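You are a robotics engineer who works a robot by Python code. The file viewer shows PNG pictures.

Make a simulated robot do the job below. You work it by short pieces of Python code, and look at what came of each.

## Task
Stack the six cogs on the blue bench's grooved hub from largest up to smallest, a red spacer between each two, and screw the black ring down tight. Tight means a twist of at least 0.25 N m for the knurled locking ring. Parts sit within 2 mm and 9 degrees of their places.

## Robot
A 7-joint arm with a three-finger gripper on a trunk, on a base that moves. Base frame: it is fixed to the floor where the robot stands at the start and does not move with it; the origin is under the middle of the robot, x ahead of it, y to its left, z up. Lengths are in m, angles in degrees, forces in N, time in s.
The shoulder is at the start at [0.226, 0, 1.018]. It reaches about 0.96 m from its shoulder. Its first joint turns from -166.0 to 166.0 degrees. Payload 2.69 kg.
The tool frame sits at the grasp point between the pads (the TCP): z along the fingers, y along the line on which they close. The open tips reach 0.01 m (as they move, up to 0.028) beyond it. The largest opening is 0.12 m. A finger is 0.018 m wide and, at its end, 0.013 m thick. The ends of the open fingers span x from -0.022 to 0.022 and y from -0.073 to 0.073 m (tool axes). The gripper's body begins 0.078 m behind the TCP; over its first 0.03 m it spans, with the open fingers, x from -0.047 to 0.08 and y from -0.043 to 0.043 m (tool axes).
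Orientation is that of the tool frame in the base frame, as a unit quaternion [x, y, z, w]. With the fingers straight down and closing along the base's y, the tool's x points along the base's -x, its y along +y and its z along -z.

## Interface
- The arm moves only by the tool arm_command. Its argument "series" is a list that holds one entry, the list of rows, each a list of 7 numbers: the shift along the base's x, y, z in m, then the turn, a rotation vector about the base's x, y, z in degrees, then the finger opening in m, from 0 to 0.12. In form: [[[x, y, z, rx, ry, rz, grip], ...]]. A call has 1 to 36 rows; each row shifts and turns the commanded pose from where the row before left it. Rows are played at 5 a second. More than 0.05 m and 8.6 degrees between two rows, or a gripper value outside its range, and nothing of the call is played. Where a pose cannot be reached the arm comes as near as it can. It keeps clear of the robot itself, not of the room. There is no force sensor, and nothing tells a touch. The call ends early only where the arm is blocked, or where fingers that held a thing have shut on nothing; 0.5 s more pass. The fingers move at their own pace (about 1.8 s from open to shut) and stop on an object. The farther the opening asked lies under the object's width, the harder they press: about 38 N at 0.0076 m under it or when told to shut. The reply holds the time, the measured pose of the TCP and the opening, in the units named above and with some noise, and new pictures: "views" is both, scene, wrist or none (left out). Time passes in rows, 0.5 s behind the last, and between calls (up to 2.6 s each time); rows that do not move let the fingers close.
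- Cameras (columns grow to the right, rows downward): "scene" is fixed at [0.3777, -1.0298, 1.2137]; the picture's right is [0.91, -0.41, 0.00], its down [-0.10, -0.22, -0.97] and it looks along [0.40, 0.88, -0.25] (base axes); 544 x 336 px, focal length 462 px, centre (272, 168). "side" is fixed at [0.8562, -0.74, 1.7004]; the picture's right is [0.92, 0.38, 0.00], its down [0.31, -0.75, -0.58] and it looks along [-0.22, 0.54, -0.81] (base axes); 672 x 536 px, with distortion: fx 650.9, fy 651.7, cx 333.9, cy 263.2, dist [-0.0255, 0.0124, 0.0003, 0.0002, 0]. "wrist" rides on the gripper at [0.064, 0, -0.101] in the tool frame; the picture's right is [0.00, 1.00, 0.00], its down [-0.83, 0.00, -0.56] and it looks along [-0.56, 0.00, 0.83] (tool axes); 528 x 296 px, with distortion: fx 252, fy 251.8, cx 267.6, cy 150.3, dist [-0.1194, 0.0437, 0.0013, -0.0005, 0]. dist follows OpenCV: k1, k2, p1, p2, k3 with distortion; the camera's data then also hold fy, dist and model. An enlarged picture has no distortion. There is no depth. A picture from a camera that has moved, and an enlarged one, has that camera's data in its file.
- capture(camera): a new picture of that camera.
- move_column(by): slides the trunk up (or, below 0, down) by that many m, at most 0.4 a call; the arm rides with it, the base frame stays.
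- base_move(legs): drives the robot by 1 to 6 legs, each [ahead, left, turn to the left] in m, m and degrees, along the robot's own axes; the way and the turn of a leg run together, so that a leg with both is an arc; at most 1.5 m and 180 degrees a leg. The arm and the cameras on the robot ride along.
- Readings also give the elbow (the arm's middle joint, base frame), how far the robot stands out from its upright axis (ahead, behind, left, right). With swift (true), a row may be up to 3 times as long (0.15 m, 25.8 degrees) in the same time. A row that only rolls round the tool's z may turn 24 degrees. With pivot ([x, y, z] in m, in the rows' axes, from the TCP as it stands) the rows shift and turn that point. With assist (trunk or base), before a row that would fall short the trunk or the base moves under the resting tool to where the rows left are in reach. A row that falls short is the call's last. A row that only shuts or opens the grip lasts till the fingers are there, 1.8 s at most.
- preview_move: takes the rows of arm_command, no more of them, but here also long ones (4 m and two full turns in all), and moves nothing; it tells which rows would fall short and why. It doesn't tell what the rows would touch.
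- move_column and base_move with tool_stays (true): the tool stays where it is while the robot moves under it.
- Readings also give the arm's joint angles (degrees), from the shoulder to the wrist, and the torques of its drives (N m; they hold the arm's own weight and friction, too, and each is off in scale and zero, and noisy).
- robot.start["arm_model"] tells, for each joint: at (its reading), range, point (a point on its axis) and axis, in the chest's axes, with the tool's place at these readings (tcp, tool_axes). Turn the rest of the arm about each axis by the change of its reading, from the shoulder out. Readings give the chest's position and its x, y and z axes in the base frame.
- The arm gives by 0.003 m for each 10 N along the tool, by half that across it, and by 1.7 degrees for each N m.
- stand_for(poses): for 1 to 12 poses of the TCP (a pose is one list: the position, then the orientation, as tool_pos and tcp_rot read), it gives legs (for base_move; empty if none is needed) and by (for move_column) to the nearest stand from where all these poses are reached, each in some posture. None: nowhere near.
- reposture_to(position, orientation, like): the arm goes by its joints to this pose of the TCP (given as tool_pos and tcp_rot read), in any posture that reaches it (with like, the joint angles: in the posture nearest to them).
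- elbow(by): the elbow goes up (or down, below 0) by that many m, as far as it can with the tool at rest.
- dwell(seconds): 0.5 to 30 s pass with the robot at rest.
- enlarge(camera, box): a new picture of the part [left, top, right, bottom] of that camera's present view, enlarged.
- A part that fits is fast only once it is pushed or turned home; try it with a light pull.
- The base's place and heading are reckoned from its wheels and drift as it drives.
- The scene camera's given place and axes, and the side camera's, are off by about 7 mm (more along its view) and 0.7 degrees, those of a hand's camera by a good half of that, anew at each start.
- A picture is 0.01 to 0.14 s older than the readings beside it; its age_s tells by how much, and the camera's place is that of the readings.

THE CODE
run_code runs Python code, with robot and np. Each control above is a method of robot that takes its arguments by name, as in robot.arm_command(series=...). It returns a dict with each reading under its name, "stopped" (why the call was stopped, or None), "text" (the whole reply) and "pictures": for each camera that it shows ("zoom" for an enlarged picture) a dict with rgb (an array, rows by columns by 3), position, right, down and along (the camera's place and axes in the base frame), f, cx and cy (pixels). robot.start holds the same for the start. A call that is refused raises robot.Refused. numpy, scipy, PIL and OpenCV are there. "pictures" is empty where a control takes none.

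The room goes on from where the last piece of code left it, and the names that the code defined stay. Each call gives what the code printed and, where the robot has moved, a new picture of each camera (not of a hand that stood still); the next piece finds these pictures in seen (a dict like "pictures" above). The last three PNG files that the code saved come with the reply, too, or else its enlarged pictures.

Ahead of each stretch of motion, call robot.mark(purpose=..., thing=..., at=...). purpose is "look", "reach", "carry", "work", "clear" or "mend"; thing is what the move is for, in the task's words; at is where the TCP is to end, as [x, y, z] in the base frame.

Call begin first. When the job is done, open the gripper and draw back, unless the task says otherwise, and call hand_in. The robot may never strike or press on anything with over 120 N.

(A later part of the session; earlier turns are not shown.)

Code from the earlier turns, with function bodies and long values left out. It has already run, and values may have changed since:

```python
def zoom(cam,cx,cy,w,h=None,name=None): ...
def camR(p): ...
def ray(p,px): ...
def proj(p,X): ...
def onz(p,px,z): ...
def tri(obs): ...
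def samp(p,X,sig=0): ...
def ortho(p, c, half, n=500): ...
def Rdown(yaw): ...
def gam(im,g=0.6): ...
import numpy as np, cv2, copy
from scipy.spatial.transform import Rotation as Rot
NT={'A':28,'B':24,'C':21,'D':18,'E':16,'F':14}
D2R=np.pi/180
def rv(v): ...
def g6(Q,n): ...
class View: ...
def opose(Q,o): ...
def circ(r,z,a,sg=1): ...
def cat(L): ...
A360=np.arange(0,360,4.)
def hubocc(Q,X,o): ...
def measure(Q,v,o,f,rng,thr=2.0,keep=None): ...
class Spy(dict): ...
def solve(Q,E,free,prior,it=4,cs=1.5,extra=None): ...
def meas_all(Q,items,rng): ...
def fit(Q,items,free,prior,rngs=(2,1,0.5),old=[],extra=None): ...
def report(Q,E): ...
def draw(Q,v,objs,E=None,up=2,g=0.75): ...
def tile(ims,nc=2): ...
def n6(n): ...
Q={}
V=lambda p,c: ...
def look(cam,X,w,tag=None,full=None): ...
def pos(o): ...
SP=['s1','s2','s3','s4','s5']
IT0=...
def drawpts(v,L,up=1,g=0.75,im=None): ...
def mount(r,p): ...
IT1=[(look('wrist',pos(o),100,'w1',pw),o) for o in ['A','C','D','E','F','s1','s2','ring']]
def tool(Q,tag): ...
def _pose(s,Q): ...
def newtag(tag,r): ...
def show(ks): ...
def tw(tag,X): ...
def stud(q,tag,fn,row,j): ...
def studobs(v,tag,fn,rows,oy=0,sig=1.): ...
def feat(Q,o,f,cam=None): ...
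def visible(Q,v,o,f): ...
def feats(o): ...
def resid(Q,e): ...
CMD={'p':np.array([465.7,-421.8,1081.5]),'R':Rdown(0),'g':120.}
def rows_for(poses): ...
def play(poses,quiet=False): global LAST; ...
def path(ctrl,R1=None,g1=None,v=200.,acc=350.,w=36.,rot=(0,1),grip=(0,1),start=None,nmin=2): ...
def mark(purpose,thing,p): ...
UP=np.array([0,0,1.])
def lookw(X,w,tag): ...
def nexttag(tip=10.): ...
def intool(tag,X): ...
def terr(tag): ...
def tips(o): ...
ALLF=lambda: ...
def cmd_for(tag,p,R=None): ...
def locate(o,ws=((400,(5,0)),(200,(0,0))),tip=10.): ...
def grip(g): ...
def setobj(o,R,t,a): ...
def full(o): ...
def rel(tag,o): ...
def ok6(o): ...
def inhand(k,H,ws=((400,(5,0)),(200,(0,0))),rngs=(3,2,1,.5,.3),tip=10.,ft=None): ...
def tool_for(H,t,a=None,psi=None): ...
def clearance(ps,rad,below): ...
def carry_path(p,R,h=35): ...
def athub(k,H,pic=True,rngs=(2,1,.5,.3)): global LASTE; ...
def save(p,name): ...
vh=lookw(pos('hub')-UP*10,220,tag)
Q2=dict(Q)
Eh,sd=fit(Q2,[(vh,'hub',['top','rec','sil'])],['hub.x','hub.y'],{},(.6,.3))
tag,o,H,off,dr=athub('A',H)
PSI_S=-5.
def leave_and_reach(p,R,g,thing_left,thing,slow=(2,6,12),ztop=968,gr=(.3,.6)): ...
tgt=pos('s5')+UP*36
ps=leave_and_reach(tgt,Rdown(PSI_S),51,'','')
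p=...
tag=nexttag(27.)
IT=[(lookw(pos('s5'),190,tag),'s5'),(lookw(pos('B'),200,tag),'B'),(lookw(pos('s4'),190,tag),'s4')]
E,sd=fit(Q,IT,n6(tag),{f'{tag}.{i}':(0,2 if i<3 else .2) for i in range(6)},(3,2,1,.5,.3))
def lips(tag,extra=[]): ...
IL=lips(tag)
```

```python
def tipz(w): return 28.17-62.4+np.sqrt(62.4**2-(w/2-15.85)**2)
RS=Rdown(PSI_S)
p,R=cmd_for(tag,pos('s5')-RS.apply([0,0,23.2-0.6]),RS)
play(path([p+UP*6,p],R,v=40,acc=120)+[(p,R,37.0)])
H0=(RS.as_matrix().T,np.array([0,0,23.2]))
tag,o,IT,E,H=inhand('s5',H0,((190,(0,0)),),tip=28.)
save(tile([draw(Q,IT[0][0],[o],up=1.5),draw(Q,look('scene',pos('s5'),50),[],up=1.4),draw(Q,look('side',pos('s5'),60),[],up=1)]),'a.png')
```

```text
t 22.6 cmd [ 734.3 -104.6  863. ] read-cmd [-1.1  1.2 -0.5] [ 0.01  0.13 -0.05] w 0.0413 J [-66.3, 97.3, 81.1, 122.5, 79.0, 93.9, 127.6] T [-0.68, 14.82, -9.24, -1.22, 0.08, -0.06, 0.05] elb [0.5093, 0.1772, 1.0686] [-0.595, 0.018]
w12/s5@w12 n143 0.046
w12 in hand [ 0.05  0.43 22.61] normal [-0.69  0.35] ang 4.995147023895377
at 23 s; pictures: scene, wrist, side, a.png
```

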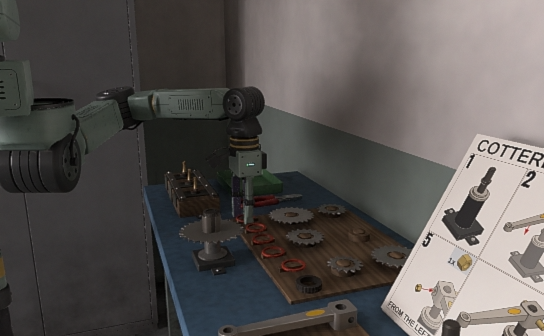

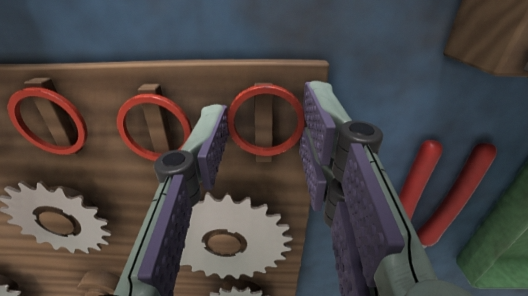

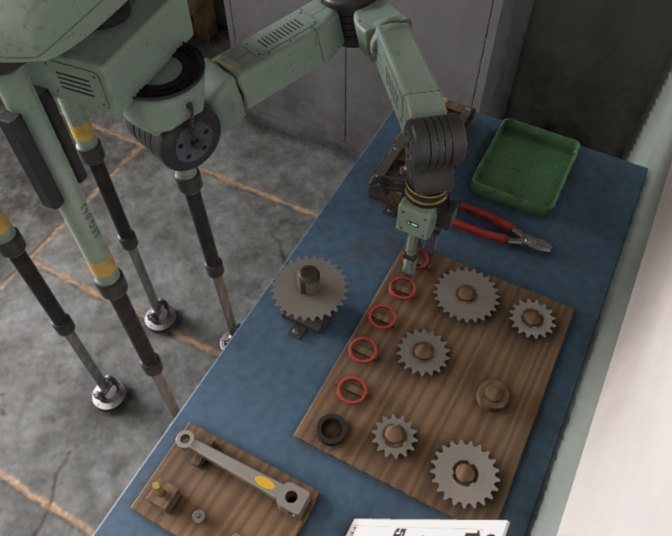

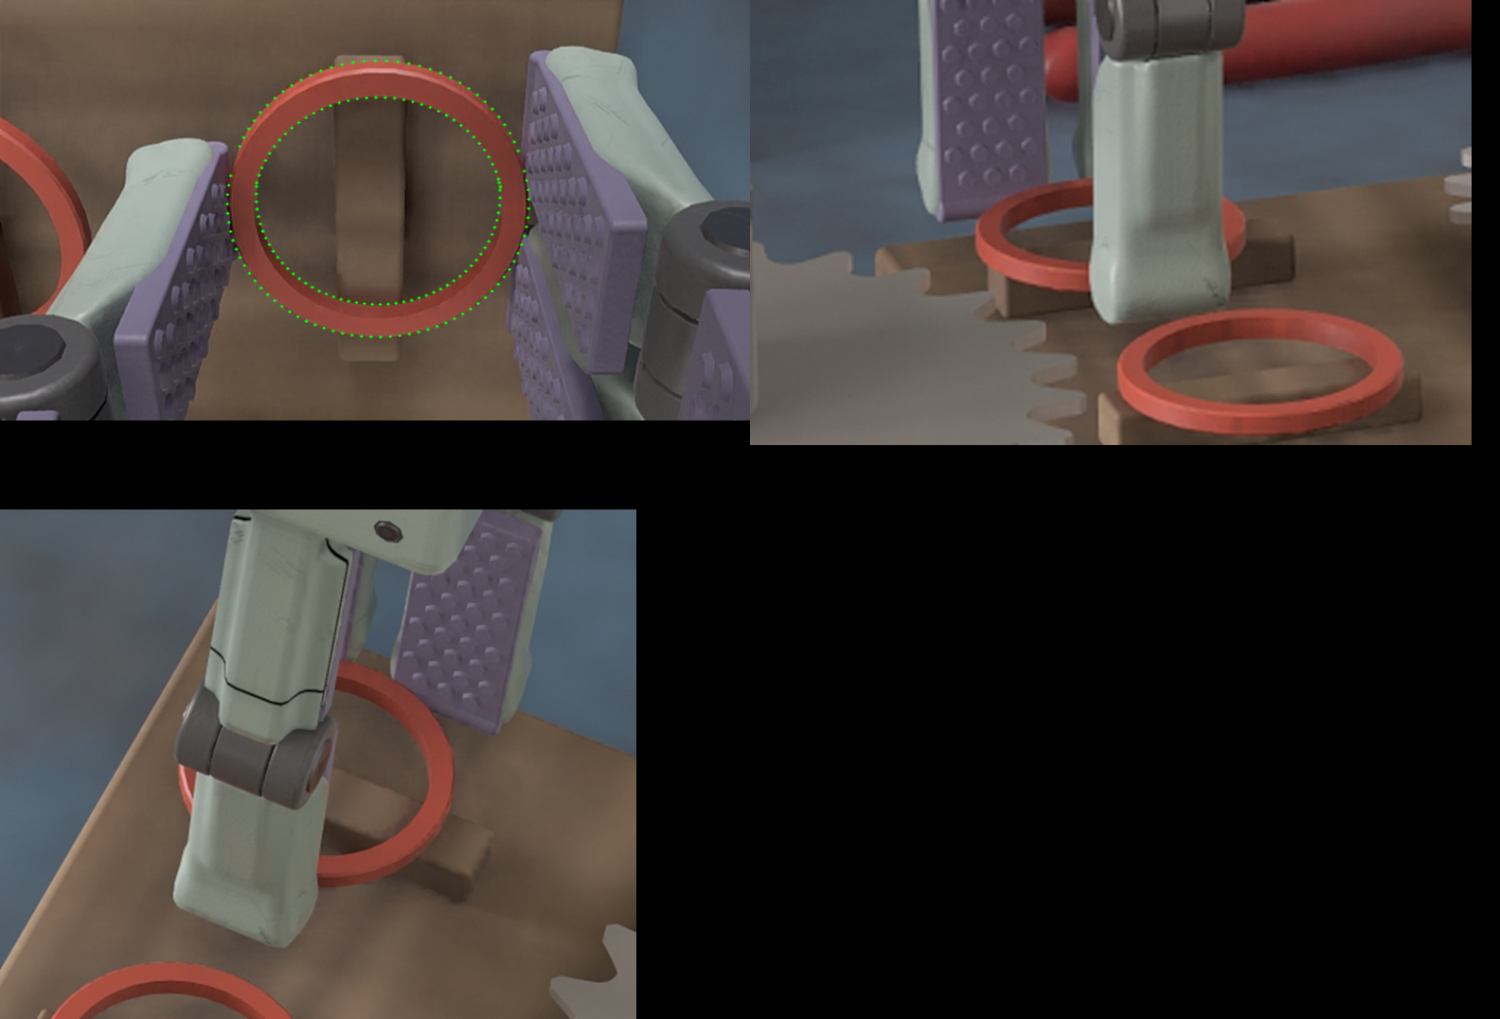

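```python
Q['hub.x']+=0.07; Q['hub.y']-=0.06
ERRH=np.array([-.5,-.15,1.5])
def carry_path(p,R,h=35,up=35,f=.3):
    p0=CMD['p']; zt=p[2]+h
    return path([p0+UP*up,np.r_[p0[:2]*(1-f)+p[:2]*f,zt+3],np.r_[p[:2],zt],p+UP*h*.4,p],R,v=170,acc=250,rot=(.08,.9))
p,R=tool_for((H0[0],H[1]),pos('hub')+UP*1,psi=PSI_S); p=p-ERRH; ps=carry_path(p,R,32,60,.1); print(len(ps),clearance(ps,30,28))
for q,_,g in ps: print((q-pos('hub')-UP*28).round(0),end='')
mark('carry','red spacer',p-UP*33); play(ps)
tag,o,H,off,dr=athub('s5',H)
```

```text
13 17.7
[125. 145. -82.][125. 145. -69.][124. 144. -46.][122. 141. -16.][113. 131.  13.][ 94. 108.  24.][73. 84. 27.][52. 60. 27.][31. 35. 26.][11. 12. 23.][ 1. -0. 12.][ 1. -0. -1.][ 1. -0. -6.]t 25.5 cmd [ 609.9 -249.9  943.9] read-cmd [-1.2  0.3 -0.1] [ 0.12  0.11 -0.16] w 0.0413 J [-51.4, 108.5, 66.1, 135.4, 60.1, 92.5, 96.3] T [-0.89, 12.09, -7.71, -3.68, 0.11, -0.03, 0.02] elb [0.5697, 0.1089, 1.1464] [-0.595, 0.018]
w13/s5@w13 n132 0.048
w13 in hand [-0.16  0.45 23.16] normal [-0.88  0.02] ang 4.997549302542939
w13/s5@w13 n138 0.058; side/s5@w13 n75 0.041; scene/s5@w13 n73 0.131
OFF [-0.66 -0.29 -0.64] da 0.00 tilt -0.77 -0.14 err (array([-1.58, -0.47,  0.5 ]), array([ 0.13, -0.3 , -0.15]))
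at 26 s; pictures: scene, wrist, side, a.png
```

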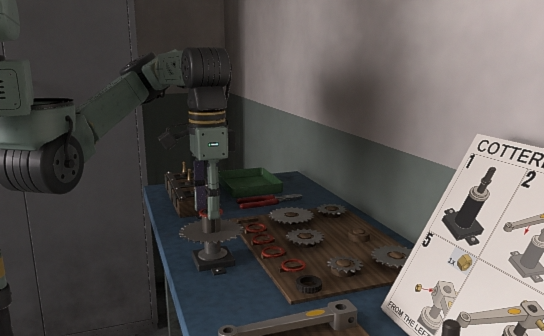

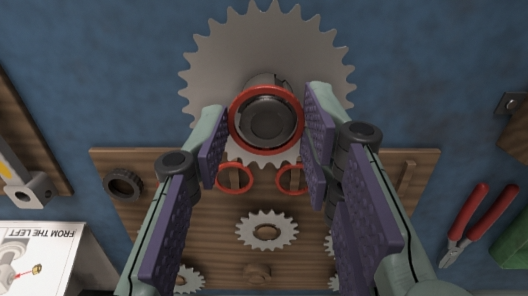

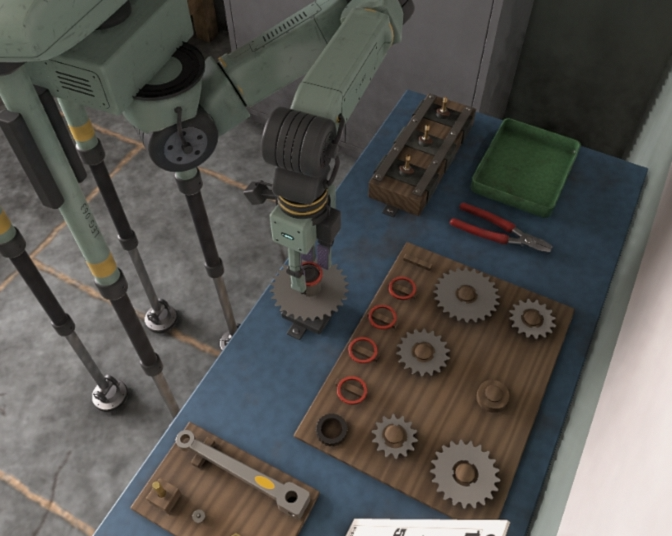

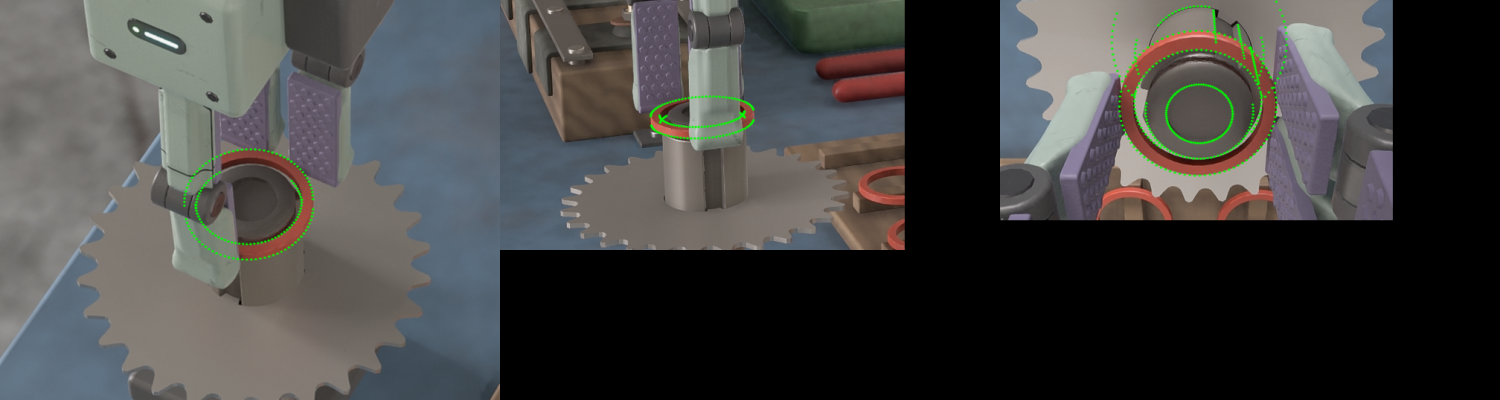

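```python
_feat1=feat
def feat(Q,o,f,cam=None):
    if f not in('so','sob','si','sib'): return _feat1(Q,o,f,cam)
    R,t=opose(Q,o); out=f[1]=='o'; bot=len(f)==3; rho=Q['sp.co'] if out else Q['sp.ci']; sg=1 if out else -1
    X,T,N=circ((Q['sp.ro'] if out else Q['sp.ri'])-sg*rho,-Q['sp.t']+rho if bot else -rho,A360,sg)
    v=(cam-t)@R-X; vr=(v*N).sum(1); n=N*v[:,2:]-UP*vr[:,None]; n/=np.linalg.norm(n,axis=1,keepdims=True)
    return (X+rho*n)@R.T+t,T@R.T,N@R.T
def resid(Q,e):
    v=e['v']; f=e['f']
    X=feat(Q,e['o'],f,v.pose(Q)[1] if f[0] in 'sl' else None)[0][e['I']]
    return (((v.pr(Q,X)-e['uv'])*e['n']).sum(1)+(Q['sp.b'] if f in('so','sob','si','sib') else 0))/e['sig']
Q.update({'sp.co':.4,'sp.ci':.2,'sp.b':0.})
ITw=[(v,'s5') for v in [IL[0][0]]]
ITsp=[i for i in IT0+IT1 if i[1] in SP]+ITw*4
ks=['sp.z','sp.t','sp.ro','sp.ri','sp.co','sp.ci','sp.b']
Es,sd=fit(Q,ITsp,ks+[s+c for s in SP for c in('.x','.y')],{},(.5,.4)); report(Q,Es); show(ks)
def boxocc(tag,cam):
    """points not hidden by the fingers or the hand's body"""
    def keep(X):
        R,p=tool(Q,tag); a=(X-p)@R; d=(cam-p)@R-a; w=Q[tag+'.w']/2; tz=tipz(2*w); ok=np.ones(len(X),bool)
        B=[((-10.5,-w-14,tz-60),(10.5,-w+.5,tz+.5)),((2.5,w-.5,tz-60),(23.5,w+14,tz+.5)),((-23.5,w-.5,tz-60),(-2.5,w+14,tz+.5)),((-9,-w-12,-75),(9,-12,tz-55))]
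        if np.linalg.norm(cam-p)>200: B+=[((-47,-44,-200),(28,44,-77))]
        for lo,hi in B:
            t0=(np.array(lo)-a)/d; t1=(np.array(hi)-a)/d; n=np.minimum(t0,t1).max(1); f=np.maximum(t0,t1).min(1); ok&=~((n<f)&(f>0)&(n<1))
        return ok
    return keep
def item(v,o,tag,ft=None,more=None):
    k=boxocc(tag,v.pose(Q)[1]); return (v,o,ft,k if more is None else (lambda X:k(X)&more(X)))
def notbehind(v,o,r0,r1):
    def f(X):
        c=v.pose(Q)[1]; t=pos(o); P=X+(c-X)*((t[2]-1.5-X[:,2:])/(c[2]-X[:,2:])); r=np.linalg.norm(P[:,:2]-t[:2],axis=1); return (r>r1)|(r<r0)|(X[:,2]>t[2])
    return f
STACK=['A@w10']; BOARD=list('BCDEF')
def athub(k,H,rngs=(2,1,.5,.3)):
    cog=k in NT; R0=Q[k+'.R'] if cog else 22
    ws=((min(400,R0*7),(4,0)),(150,(0,0))) if cog else ((170,(0,0)),)
    tag,o,IT,E,H=inhand(k,H,ws,rngs)
    IT=[item(i[0],o,tag) for i in IT]
    ITs=[item(look('side',pos(o),112),o,tag),item(look('scene',pos(o)-UP*5,91),o,tag)]
    fit(Q,ITs,ok6(o)[:3],{},(3,2,1)); R,p=tool(Q,tag); d=pos(o)-(p+R@H[1])
    for i in range(3): Q[f'{tag}.{i}']+=d[i]
    pr={f'{tag}.{i}':(0,2 if i<3 else .2) for i in range(6)}
    ref=[]
    if not cog:
        v=lookw(pos(STACK[-1]),330,tag); ref.append(item(v,STACK[-1],tag,['teeth'],notbehind(v,o,0,25)))
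    for b in BOARD:
        if b!=k: v=lookw(pos(b),130,tag); ref.append(item(v,b,tag,['teeth'],notbehind(v,o,0,R0+3)))
    v=IT[-1][0]; ref.append(item(v,'hub',tag,['rec'],notbehind(v,o,13.5,R0+3)))
    E,sd=fit(Q,IT+ITs+ref,ok6(o)+n6(tag),pr,(1.5,1,.5,.3)); report(Q,E); H=rel(tag,o)
    off=pos(o)-pos('hub'); da=(Q[o+'.a']-Q['hub.a']+60)%120-60 if cog else 0
    print('OFF',off,'da %.2f tilt %.2f %.2f'%(da,Q[o+'.tx'],Q[o+'.ty']),'err',terr(tag),'H',H[1])
    save(tile([draw(Q,i[0],[o],up=1) for i in ITs+IT[-1:]],3),'a.png')
    global LASTE; LASTE=E
    return tag,o,H,off,np.array([Q[o+'.tx'],Q[o+'.ty'],da])
E,sd=fit(Q,[(look('side',pos('A@w10'),112),'A@w10',['teeth']),(look('scene',pos('A@w10'),91),'A@w10',['teeth'])],ok6('A@w10'),{},(1,.5,.3)); print(pos('A@w10')-pos('hub')); show(ok6('A@w10'))
tag,o,H,off,dr=athub('s5',H)
```

```text
side/s1 n144 0.066; scene/s1 n149 0.104; w0/s1 n152 0.085; side/s2 n142 0.070; scene/s2 n143 0.071; w0/s2 n150 0.095; side/s3 n144 0.075; scene/s3 n148 0.111; side/s4 n138 0.070; scene/s4 n143 0.077; w0/s4 n151 0.089; side/s5 n134 0.071; scene/s5 n144 0.102; w0/s5 n134 0.077; w1/s1 n149 0.059; w1/s2 n151 0.087; w11/s5 n560 0.047
sp.z 840.05, sp.t 3.64, sp.ro 21.07, sp.ri 17.47, sp.co 0.53, sp.ci 0.14, sp.b 0.29
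[ -0.35   0.04 -37.4 ]
A@w10.x 609.02, A@w10.y -249.53, A@w10.z 884.34, A@w10.tx 0.04, A@w10.ty -0.04, A@w10.a 24.78
w14/s5@w14 n132 0.052
w14 in hand [-0.11  0.48 22.91] normal [-0.83 -0.2 ] ang 4.997280132200917
w14/s5@w14 n123 0.063; side/s5@w14 n52 0.053; scene/s5@w14 n54 0.120; w14/A@w10 n146 0.043; w14/B n36 0.034; w14/D n111 0.017; w14/E n45 0.038; w14/F n4 0.043; w14/hub n65 0.018
OFF [-0.68 -0.34 -0.59] da 0.00 tilt -0.53 0.09 err (array([-1.57, -0.47,  0.8 ]), array([-0.11,  0.12, -0.01])) H [-0.38  0.49 23.5 ]
at 26 s; pictures: a.png
```

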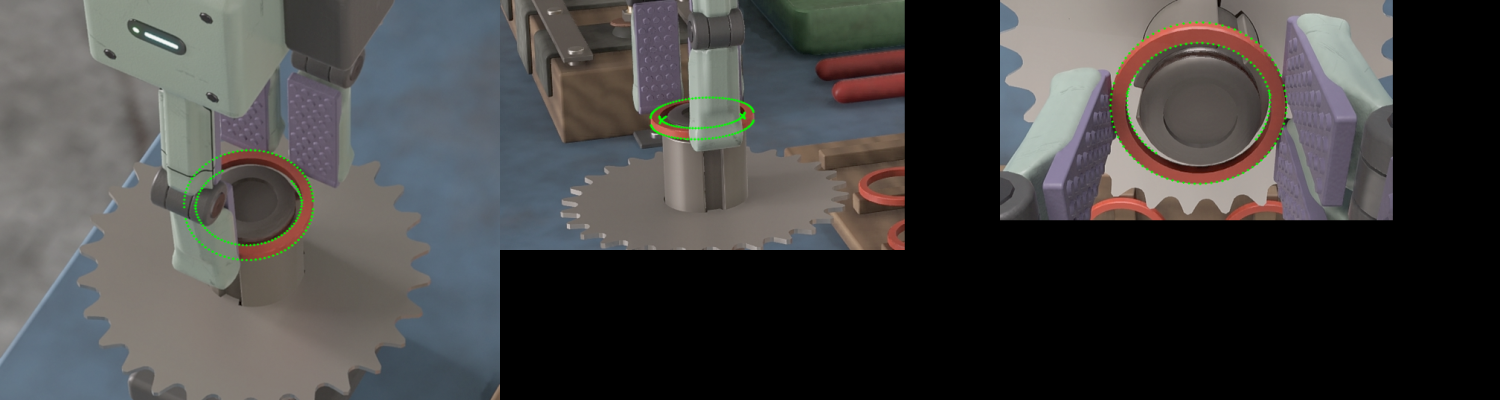

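```python
p=CMD['p']+[.6,.35,-7.2]
play(path([p+UP*6.5,p],v=15,acc=60))
tag,o,H,off,dr=athub('s5',H)
```

```text
t 26.6 cmd [ 610.5 -249.5  936.7] read-cmd [-1.5 -1.  -1.7] [ 0.24  0.22 -0.16] w 0.0413 J [-51.3, 108.2, 67.4, 135.8, 61.1, 91.9, 96.3] T [0.32, 11.51, -7.51, -4.61, 0.43, -0.4, 0.06] elb [0.5727, 0.1066, 1.1443] [-0.595, 0.018]
w15/s5@w15 n85 0.036
w15 in hand [-0.42  0.46 23.72] normal [0.18 0.05] ang 4.852020217855329
w15/s5@w15 n92 0.029; side/s5@w15 n44 0.044; scene/s5@w15 n48 0.089; w15/A@w10 n149 0.036; w15/B n59 0.068; w15/D n112 0.021; w15/E n39 0.029; w15/F n5 0.023; w15/hub n68 0.017
OFF [ 0.19 -0.32 -8.6 ] da 0.00 tilt -0.25 0.05 err (array([-1.29, -0.84,  0.23]), array([ 0.01,  0.22, -0.05])) H [-0.42  0.49 23.74]
at 27 s; pictures: scene, wrist, side, a.png
```

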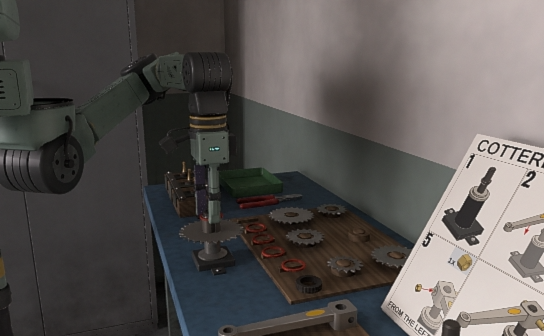

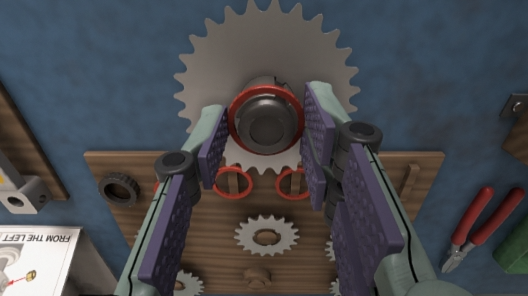

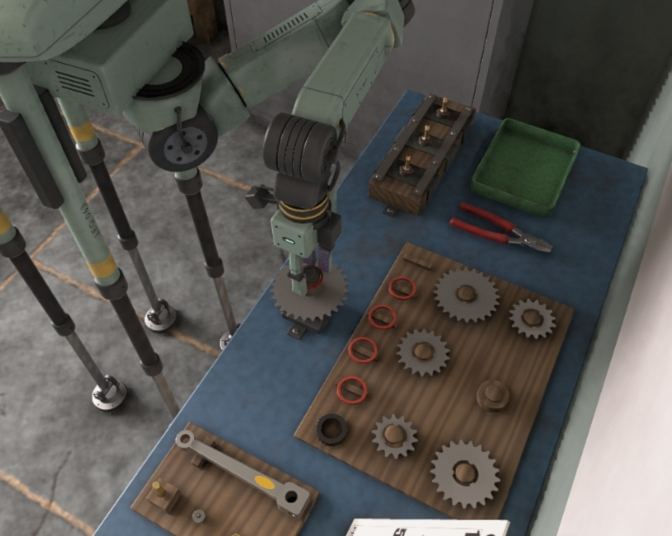

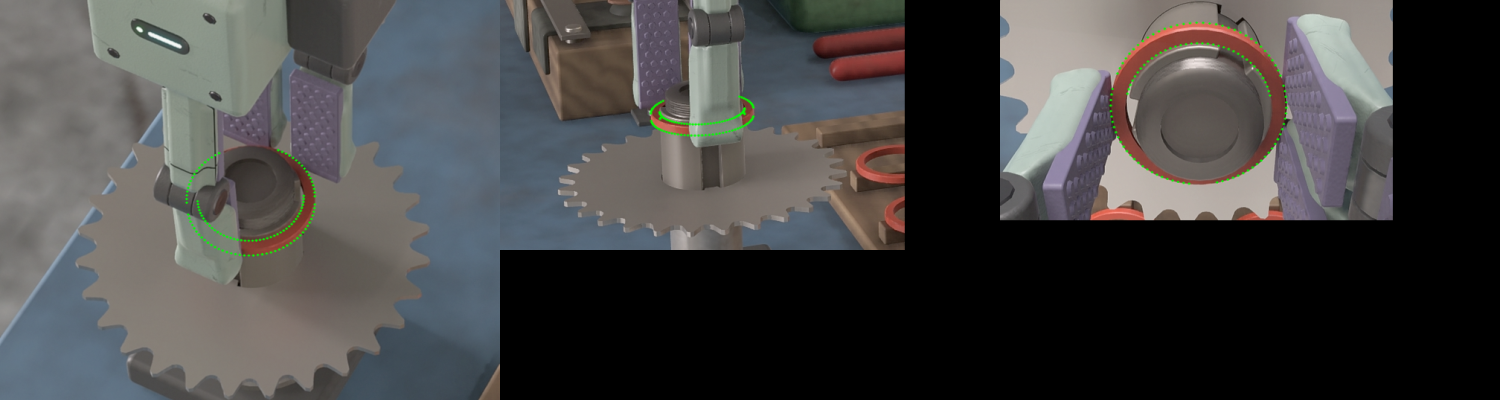

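```python
p=CMD['p']+[-.1,.4,-24.0]
play(path([p+UP*20,p],v=30,acc=90))
tag,o,H,off,dr=athub('s5',H)
```

```text
t 28.0 cmd [ 610.4 -249.1  912.7] read-cmd [-2.  -0.2 -1. ] [ 0.12  0.11 -0.16] w 0.0413 J [-51.3, 106.7, 70.8, 137.8, 64.6, 89.9, 95.6] T [-0.21, 11.69, -6.35, -2.59, 0.13, -0.2, -0.05] elb [0.5745, 0.1079, 1.1323] [-0.595, 0.018]
w16/s5@w16 n78 0.046
w16 in hand [-0.36  0.4  23.26] normal [ 1.93 -0.33] ang 4.740964928089304
w16/s5@w16 n49 0.045; side/s5@w16 n47 0.075; scene/s5@w16 n50 0.134; w16/A@w10 n125 0.034; w16/B n47 0.071; w16/D n109 0.015; w16/E n5 0.024; w16/F n9 0.026; w16/hub n52 0.034
OFF [  0.3    0.25 -32.57] da 0.00 tilt -0.14 0.01 err (array([-1.13, -0.59,  0.31]), array([-0.16,  0.15, -0.05])) H [-0.44  0.48 23.79]
at 28 s; pictures: scene, wrist, side, a.png
```

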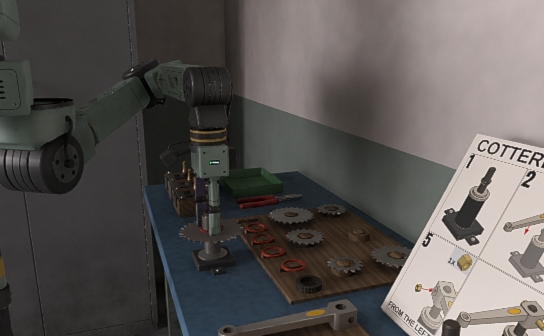

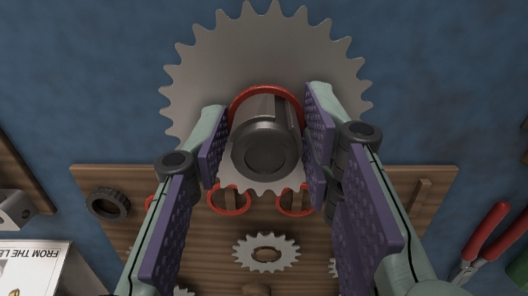

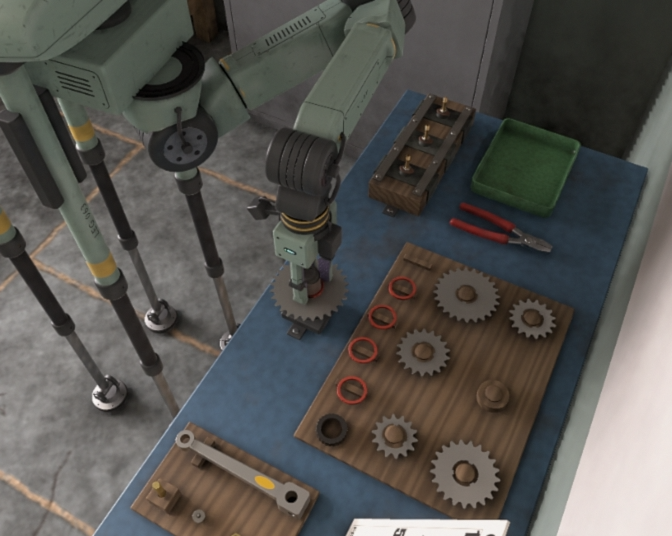

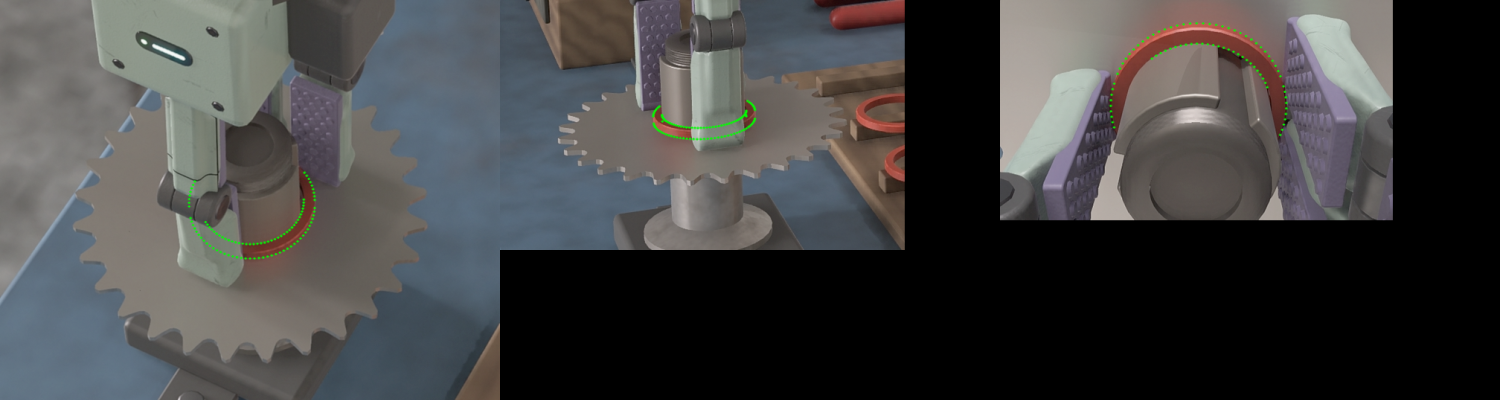

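```python
def cogplan(k,near):
    """yaw with a tooth in the gap between the paired fingers; held width and centre offset"""
    N=NT[k]; st=360/N; a=Q[k+'.a']+Q[k+'.ph']-90; psi=a+np.round((near-a)/st)*st
    R=Q[k+'.R']; y2=R*np.cos(st*D2R); y1=R if N%2==0 else R*np.cos(st/2*D2R)
    return psi,y1+y2,(y1-y2)/2
for k in 'BCDEF': print(k,cogplan(k,5),(Q['hub.a']-Q[k+'.a']+60)%120-60)
def reach_cog(k,near,name):
    psi,wd,yo=cogplan(k,near); R=Rdown(psi); zt=tipz(wd-2.3)-4.3
    want=np.array([0,yo,zt]); p=pos(k)-R.apply(want)-np.array([-.9,.3,0.])
    ps=leave_and_reach(p,R,wd+9,'','',slow=(),gr=(0,.6)); 
    p0=CMD['p']; ps=path([np.r_[p0[:2],950],np.r_[p0[:2],978],np.r_[p[:2],945],p+UP*20,p],R,wd+9,v=190,acc=330,rot=(.25,.85),grip=(0,.6))
    print(len(ps),clearance(ps,40,26)); mark('reach',name,p); play(ps); return want,wd,R
def seat(o,name):
    """measure a part where it lies on the hub, with the fixed cameras"""
    n=o.split('@')[0]+'@hub'
    for a,b in zip(ok6(n),ok6(o)): Q[a]=Q[b]
    ft=['teeth'] if o[0] in NT else ['so','sob']
    IT=[(look('side',pos(n),112),n,ft),(look('scene',pos(n),80),n,ft)]
    E,sd=fit(Q,IT,ok6(n),{},(2,1,.5,.3)); report(Q,E); print('SEATED',n,pos(n)-pos('hub'),[round(Q[a],2) for a in ok6(n)[3:]])
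    if o[0] in NT: STACK.append(n)
    save(tile([draw(Q,i[0],[],up=1) for i in IT]),name)
mark('clear','red spacer',CMD['p']); grip(50)
want,wd,R=reach_cog('B',5,'second largest cog')
seat(o,'b.png')
tag,IT,E=locate('B'); print(want)
```

```text
B (np.float64(1.828525871902741), np.float64(102.29466306634524), np.float64(0.8865049923077208)) -7.369950295683978
C (np.float64(5.959145955694481), np.float64(89.45949650516482), np.float64(0.7650792547000052)) -54.35771323661858
D (np.float64(-4.176664646886778), np.float64(77.56779944086352), np.float64(1.2058381430010812)) 18.63524022310554
E (np.float64(0.32546146264915166), np.float64(69.24661636880694), np.float64(1.369910309073429)) -28.36688588643039
F (np.float64(-2.459502748133218), np.float64(60.75900650099162), np.float64(1.582622761612301)) 39.77522118149484
t 28.8 cmd [ 610.4 -249.1  912.7] read-cmd [-0.3 -0.1 -1. ] [ 0.11 -0.   -0.16] w 0.0505 J [-51.2, 106.7, 71.0, 137.7, 64.8, 89.9, 95.6] T [-0.51, 10.94, -6.5, -2.65, 0.12, -0.19, 0.0] elb [0.5758, 0.113, 1.1314] [-0.595, 0.018]
13 20.2
t 31.8 cmd [ 830.4 -145.3  858.2] read-cmd [-1.  -2.1 -0.9] [-0.35  0.11 -0.11] w 0.1115 J [-51.2, 97.0, 84.6, 103.6, 81.8, 93.4, 125.0] T [-1.21, 17.73, -10.32, -0.81, 0.18, -0.13, -0.03] elb [0.587, 0.1198, 1.0675] [-0.595, 0.018]
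side/s5@hub n49 0.033; scene/s5@hub n47 0.075
SEATED s5@hub [  0.18   0.07 -34.03] [np.float64(-0.76), np.float64(0.21)]
w17/B n389 0.025
w17 err (array([-1.31, -1.48,  0.67]), array([-0.31,  0.04,  0.06])) B in tool [-0.48  2.73 14.35]
[ 0.    0.89 13.7 ]
at 32 s; pictures: scene, wrist, side, b.png
```

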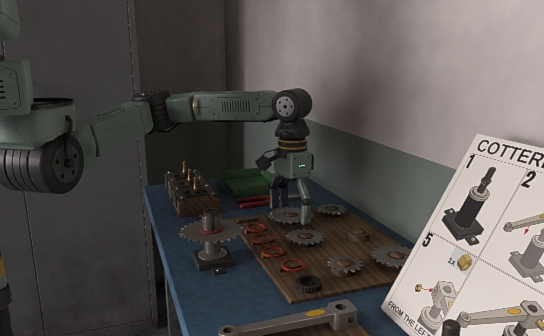

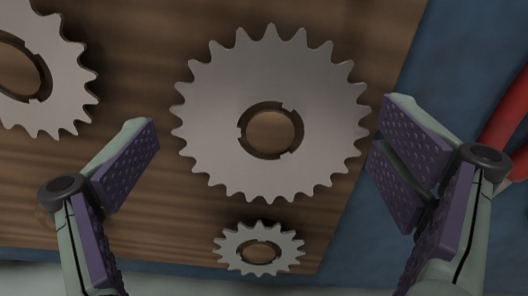

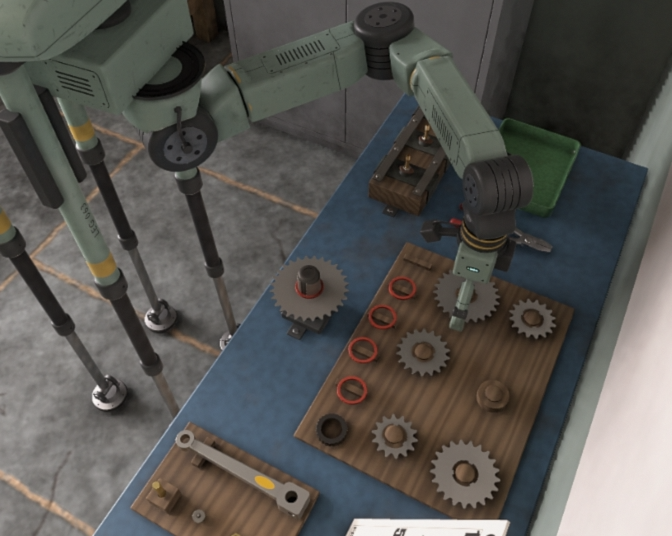

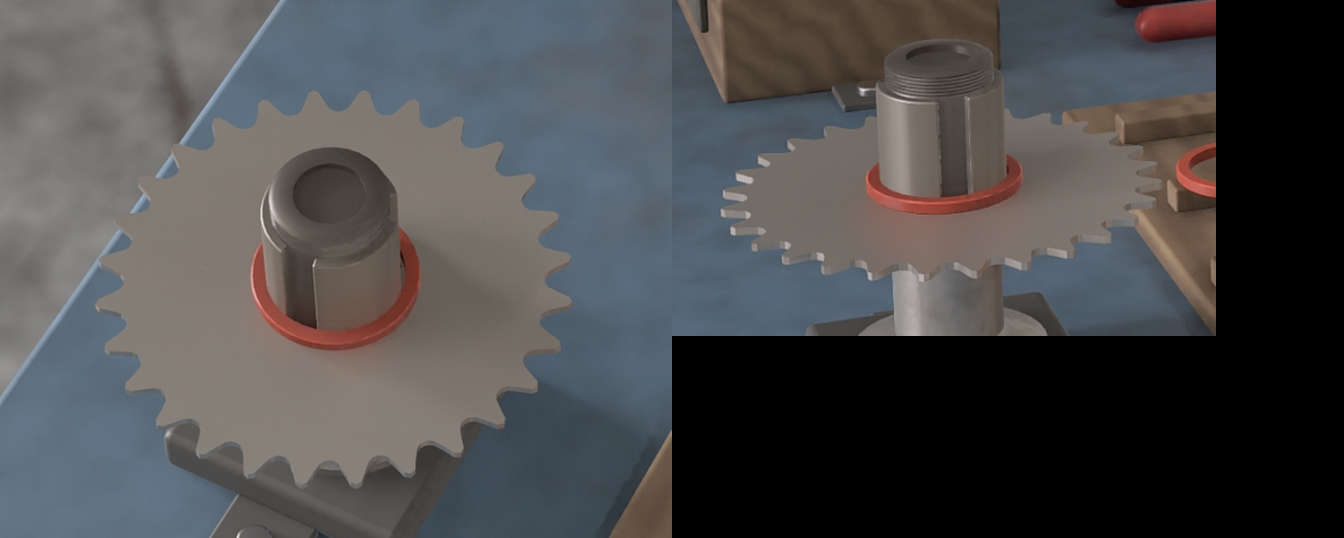

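```python
def close_on(k,tag,want,g):
    d=CMD['R'].apply(intool(tag,pos(k))-want); p=CMD['p']+d
    play(([(p,CMD['R'],CMD['g'])] if np.linalg.norm(d)>.7 else [])+[(p if np.linalg.norm(d)>.7 else CMD['p'],CMD['R'],g)])
    H=(rel(tag,k)[0],want)
    ws=((min(400,Q[k+'.R']*7),(4,0)),(170,(0,0))) if k in NT else ((170,(0,0)),)
    if k in BOARD: BOARD.remove(k)
    return inhand(k,H,ws)
tag,o,IT,E,H=close_on('B',tag,want+[0,0,.2],wd-6.5)
save(draw(Q,IT[0][0],[o]),'a.png')
```

```text
t 33.1 cmd [ 830.8 -143.4  857.7] read-cmd [-0.2 -0.2 -0. ] [-0.23  0.11  0.  ] w 0.1006 J [-51.4, 96.9, 84.7, 103.6, 81.9, 93.4, 125.2] T [-0.29, 18.28, -10.25, -1.36, 0.12, -0.06, 0.02] elb [0.5855, 0.1256, 1.065] [-0.595, 0.018]
w18/B@w18 n328 0.020
w18 in hand [ 0.48  0.49 13.26] normal [ 0.03 -0.27] ang 29.895238618938624
at 33 s; pictures: scene, wrist, side, a.png
```

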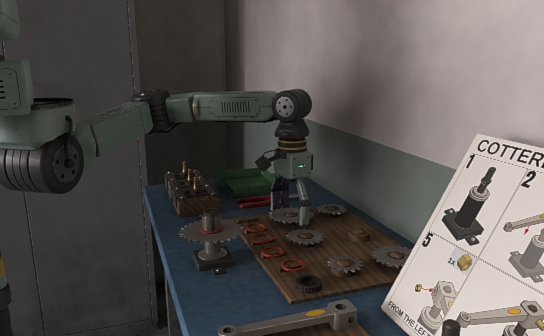

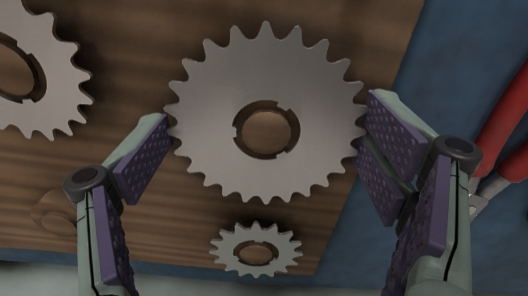

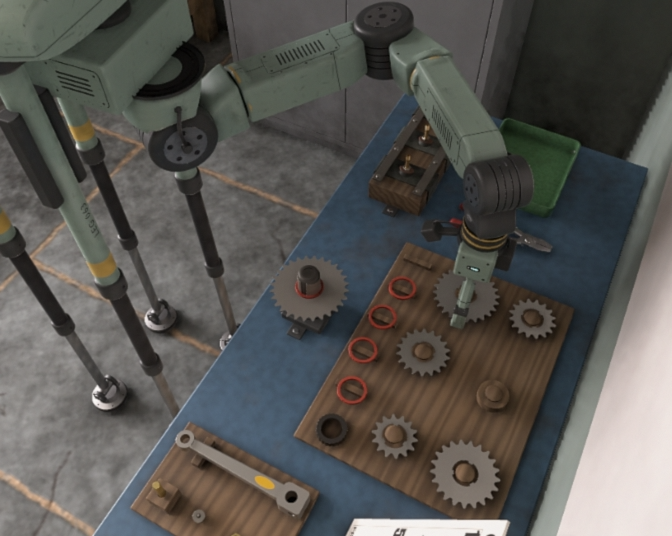

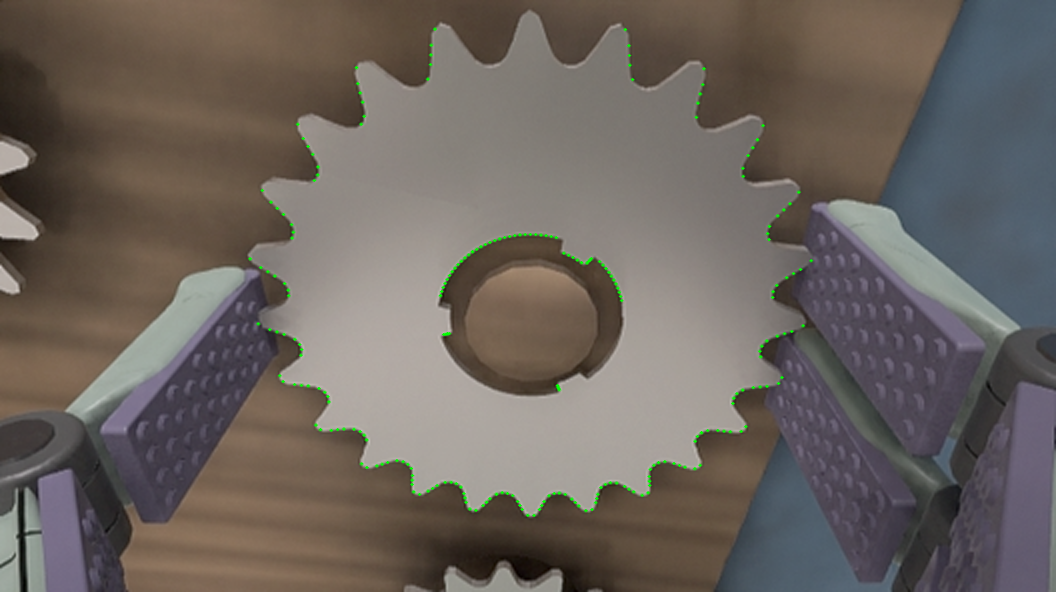

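```python
ERRH=np.array([-1.0,-.3,1.0])
def carry_cog(k,o,H,name,zseat):
    a=Q[o+'.a']+((Q['hub.a']-Q[o+'.a']+60)%120-60)
    p,R=tool_for(H,pos('hub')+UP*5,a); p=p-ERRH; ps=carry_path(p,R,30,50,.2); print(len(ps),clearance(ps,Q[k+'.R']+14,H[1][2]+5),R.as_euler('xyz',degrees=True))
    assert clearance(ps,Q[k+'.R']+14,H[1][2]+5)>8
    mark('carry',name,p+UP*(zseat-5)); play(ps); return athub(k,H)
tag,o,H,off,dr=carry_cog('B',o,H,'second largest cog',-32.4)
```

```text
14 21.7 [-179.73   -0.03  174.56]
t 36.5 cmd [ 610.8 -249.7  939. ] read-cmd [ 1.3 -0.4 -0. ] [0.15 0.07 0.16] w 0.1006 J [-51.4, 108.4, 67.0, 135.2, 60.8, 92.0, 96.9] T [-0.82, 11.39, -7.73, -4.28, -0.01, -0.02, 0.05] elb [0.5702, 0.1074, 1.1426] [-0.595, 0.018]
w19/B@w19 n296 0.022
w19 in hand [ 0.49  0.49 13.22] normal [-0.02 -0.3 ] ang 29.919460807537266
w19/B@w19 n289 0.027; side/B@w19 n92 0.025; scene/B@w19 n142 0.041; w19/D n111 0.018; w19/E n97 0.025; w19/hub n82 0.012
OFF [ 2.27 -0.76  5.04] da 0.22 tilt -0.04 0.06 err (array([ 1.28, -1.06,  1.02]), array([-0.01,  0.05,  0.26])) H [ 0.49  0.49 13.25]
at 36 s; pictures: scene, wrist, side, a.png
```

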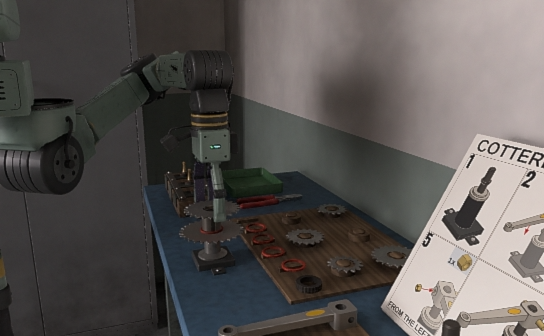

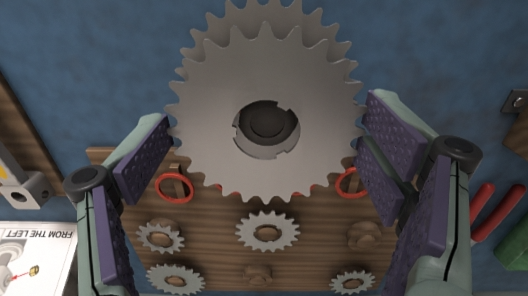

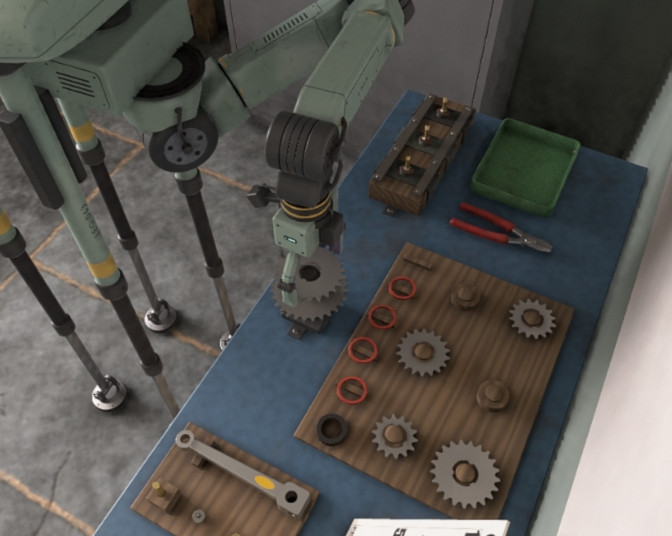

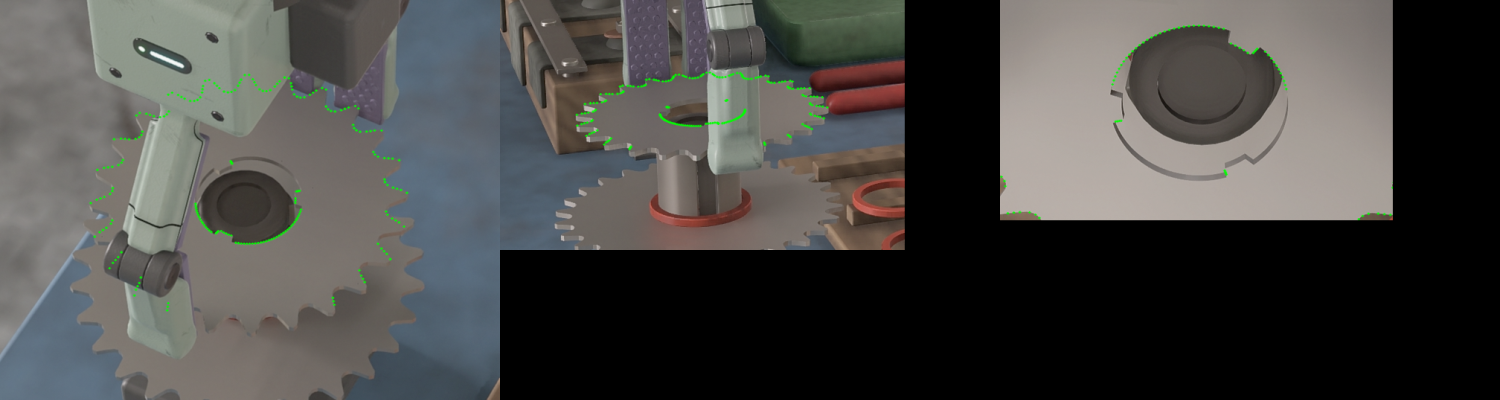

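```python
LAST=robot.dwell(seconds=0.5); print(LAST['clock'],LAST['tool_pos'])
tag,o,H,off,dr=athub('B',H)
```

```text
37.0 [0.6121, -0.2501, 0.9392]
w20/B@w20 n297 0.022
w20 in hand [ 0.5   0.49 13.21] normal [-0.02 -0.31] ang 29.925771990499474
w20/B@w20 n292 0.024; side/B@w20 n91 0.022; scene/B@w20 n134 0.039; w20/D n112 0.019; w20/E n95 0.023; w20/hub n81 0.020
OFF [ 2.27 -0.75  5.32] da 0.23 tilt -0.06 0.09 err (array([ 1.3 , -1.04,  1.31]), array([-0.04,  0.08,  0.26])) H [ 0.49  0.5  13.25]
at 37 s; pictures: scene, wrist, side, a.png
```

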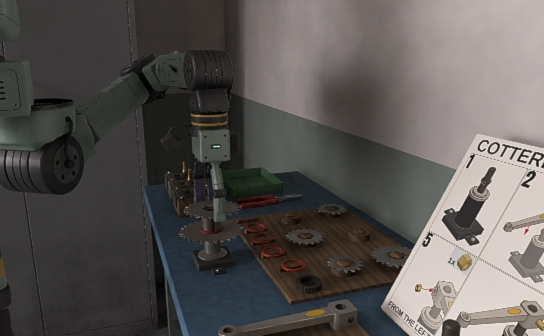

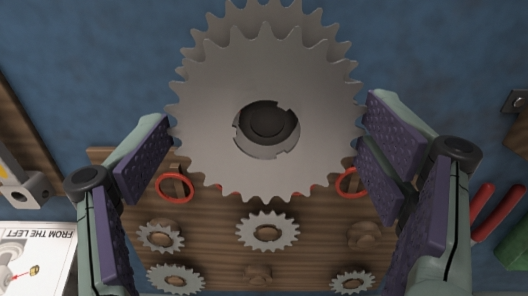

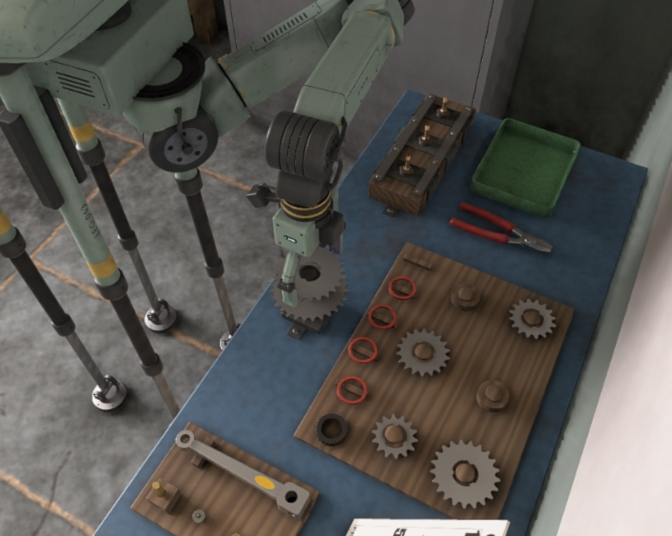

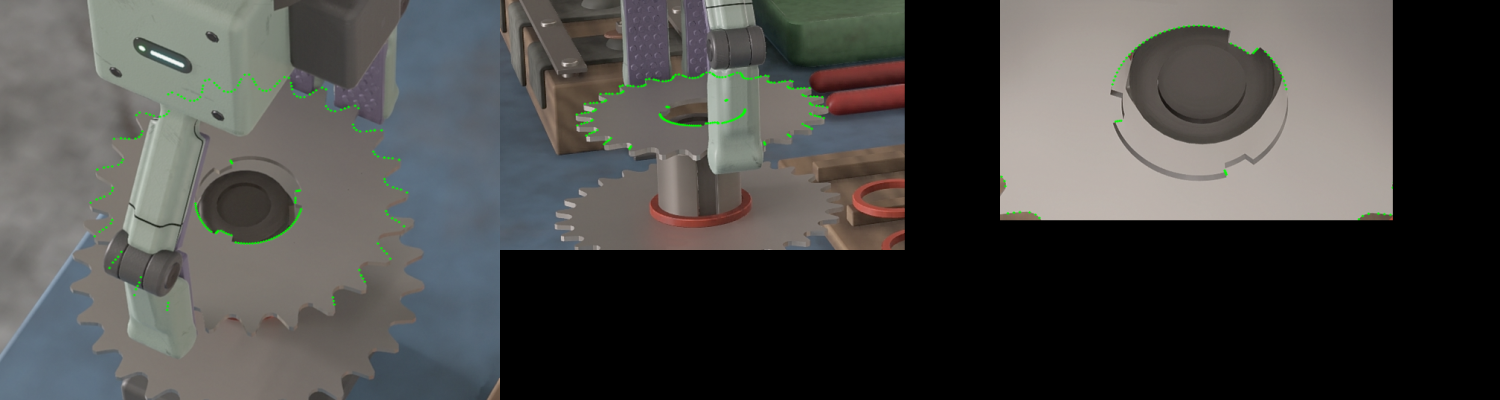

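```python
def step(k,H,off,z,gain=.8,dr=None,v=15):
    dz=off[2]-z; p=CMD['p']-np.r_[gain*off[:2],dz]
    R=CMD['R'] if dr is None else Rot.from_rotvec(-np.array(dr),degrees=True)*CMD['R']
    play(path([p+UP*dz*.9,p],R,v=v,acc=70,rot=(0,.5))); return athub(k,H)
tag,o,H,off,dr=step('B',H,off,2.2)
```

```text
t 37.8 cmd [ 609.  -249.1  935.9] read-cmd [ 1.5 -0.2  0.5] [0.16 0.18 0.05] w 0.1006 J [-51.6, 108.2, 67.3, 135.8, 61.1, 91.7, 96.7] T [-0.87, 11.36, -7.7, -4.15, 0.1, 0.08, 0.06] elb [0.5686, 0.1096, 1.1438] [-0.595, 0.018]
w21/B@w21 n295 0.022
w21 in hand [ 0.48  0.5  13.24] normal [-0.01 -0.29] ang 29.908602456278942
w21/B@w21 n285 0.022; side/B@w21 n94 0.021; scene/B@w21 n140 0.032; w21/D n112 0.013; w21/E n94 0.018; w21/hub n66 0.017
OFF [0.52 0.06 1.49] da 0.24 tilt 0.04 0.15 err (array([ 1.37, -0.85,  0.54]), array([0.01, 0.1 , 0.25])) H [ 0.5   0.5  13.19]
at 38 s; pictures: scene, wrist, side, a.png
```

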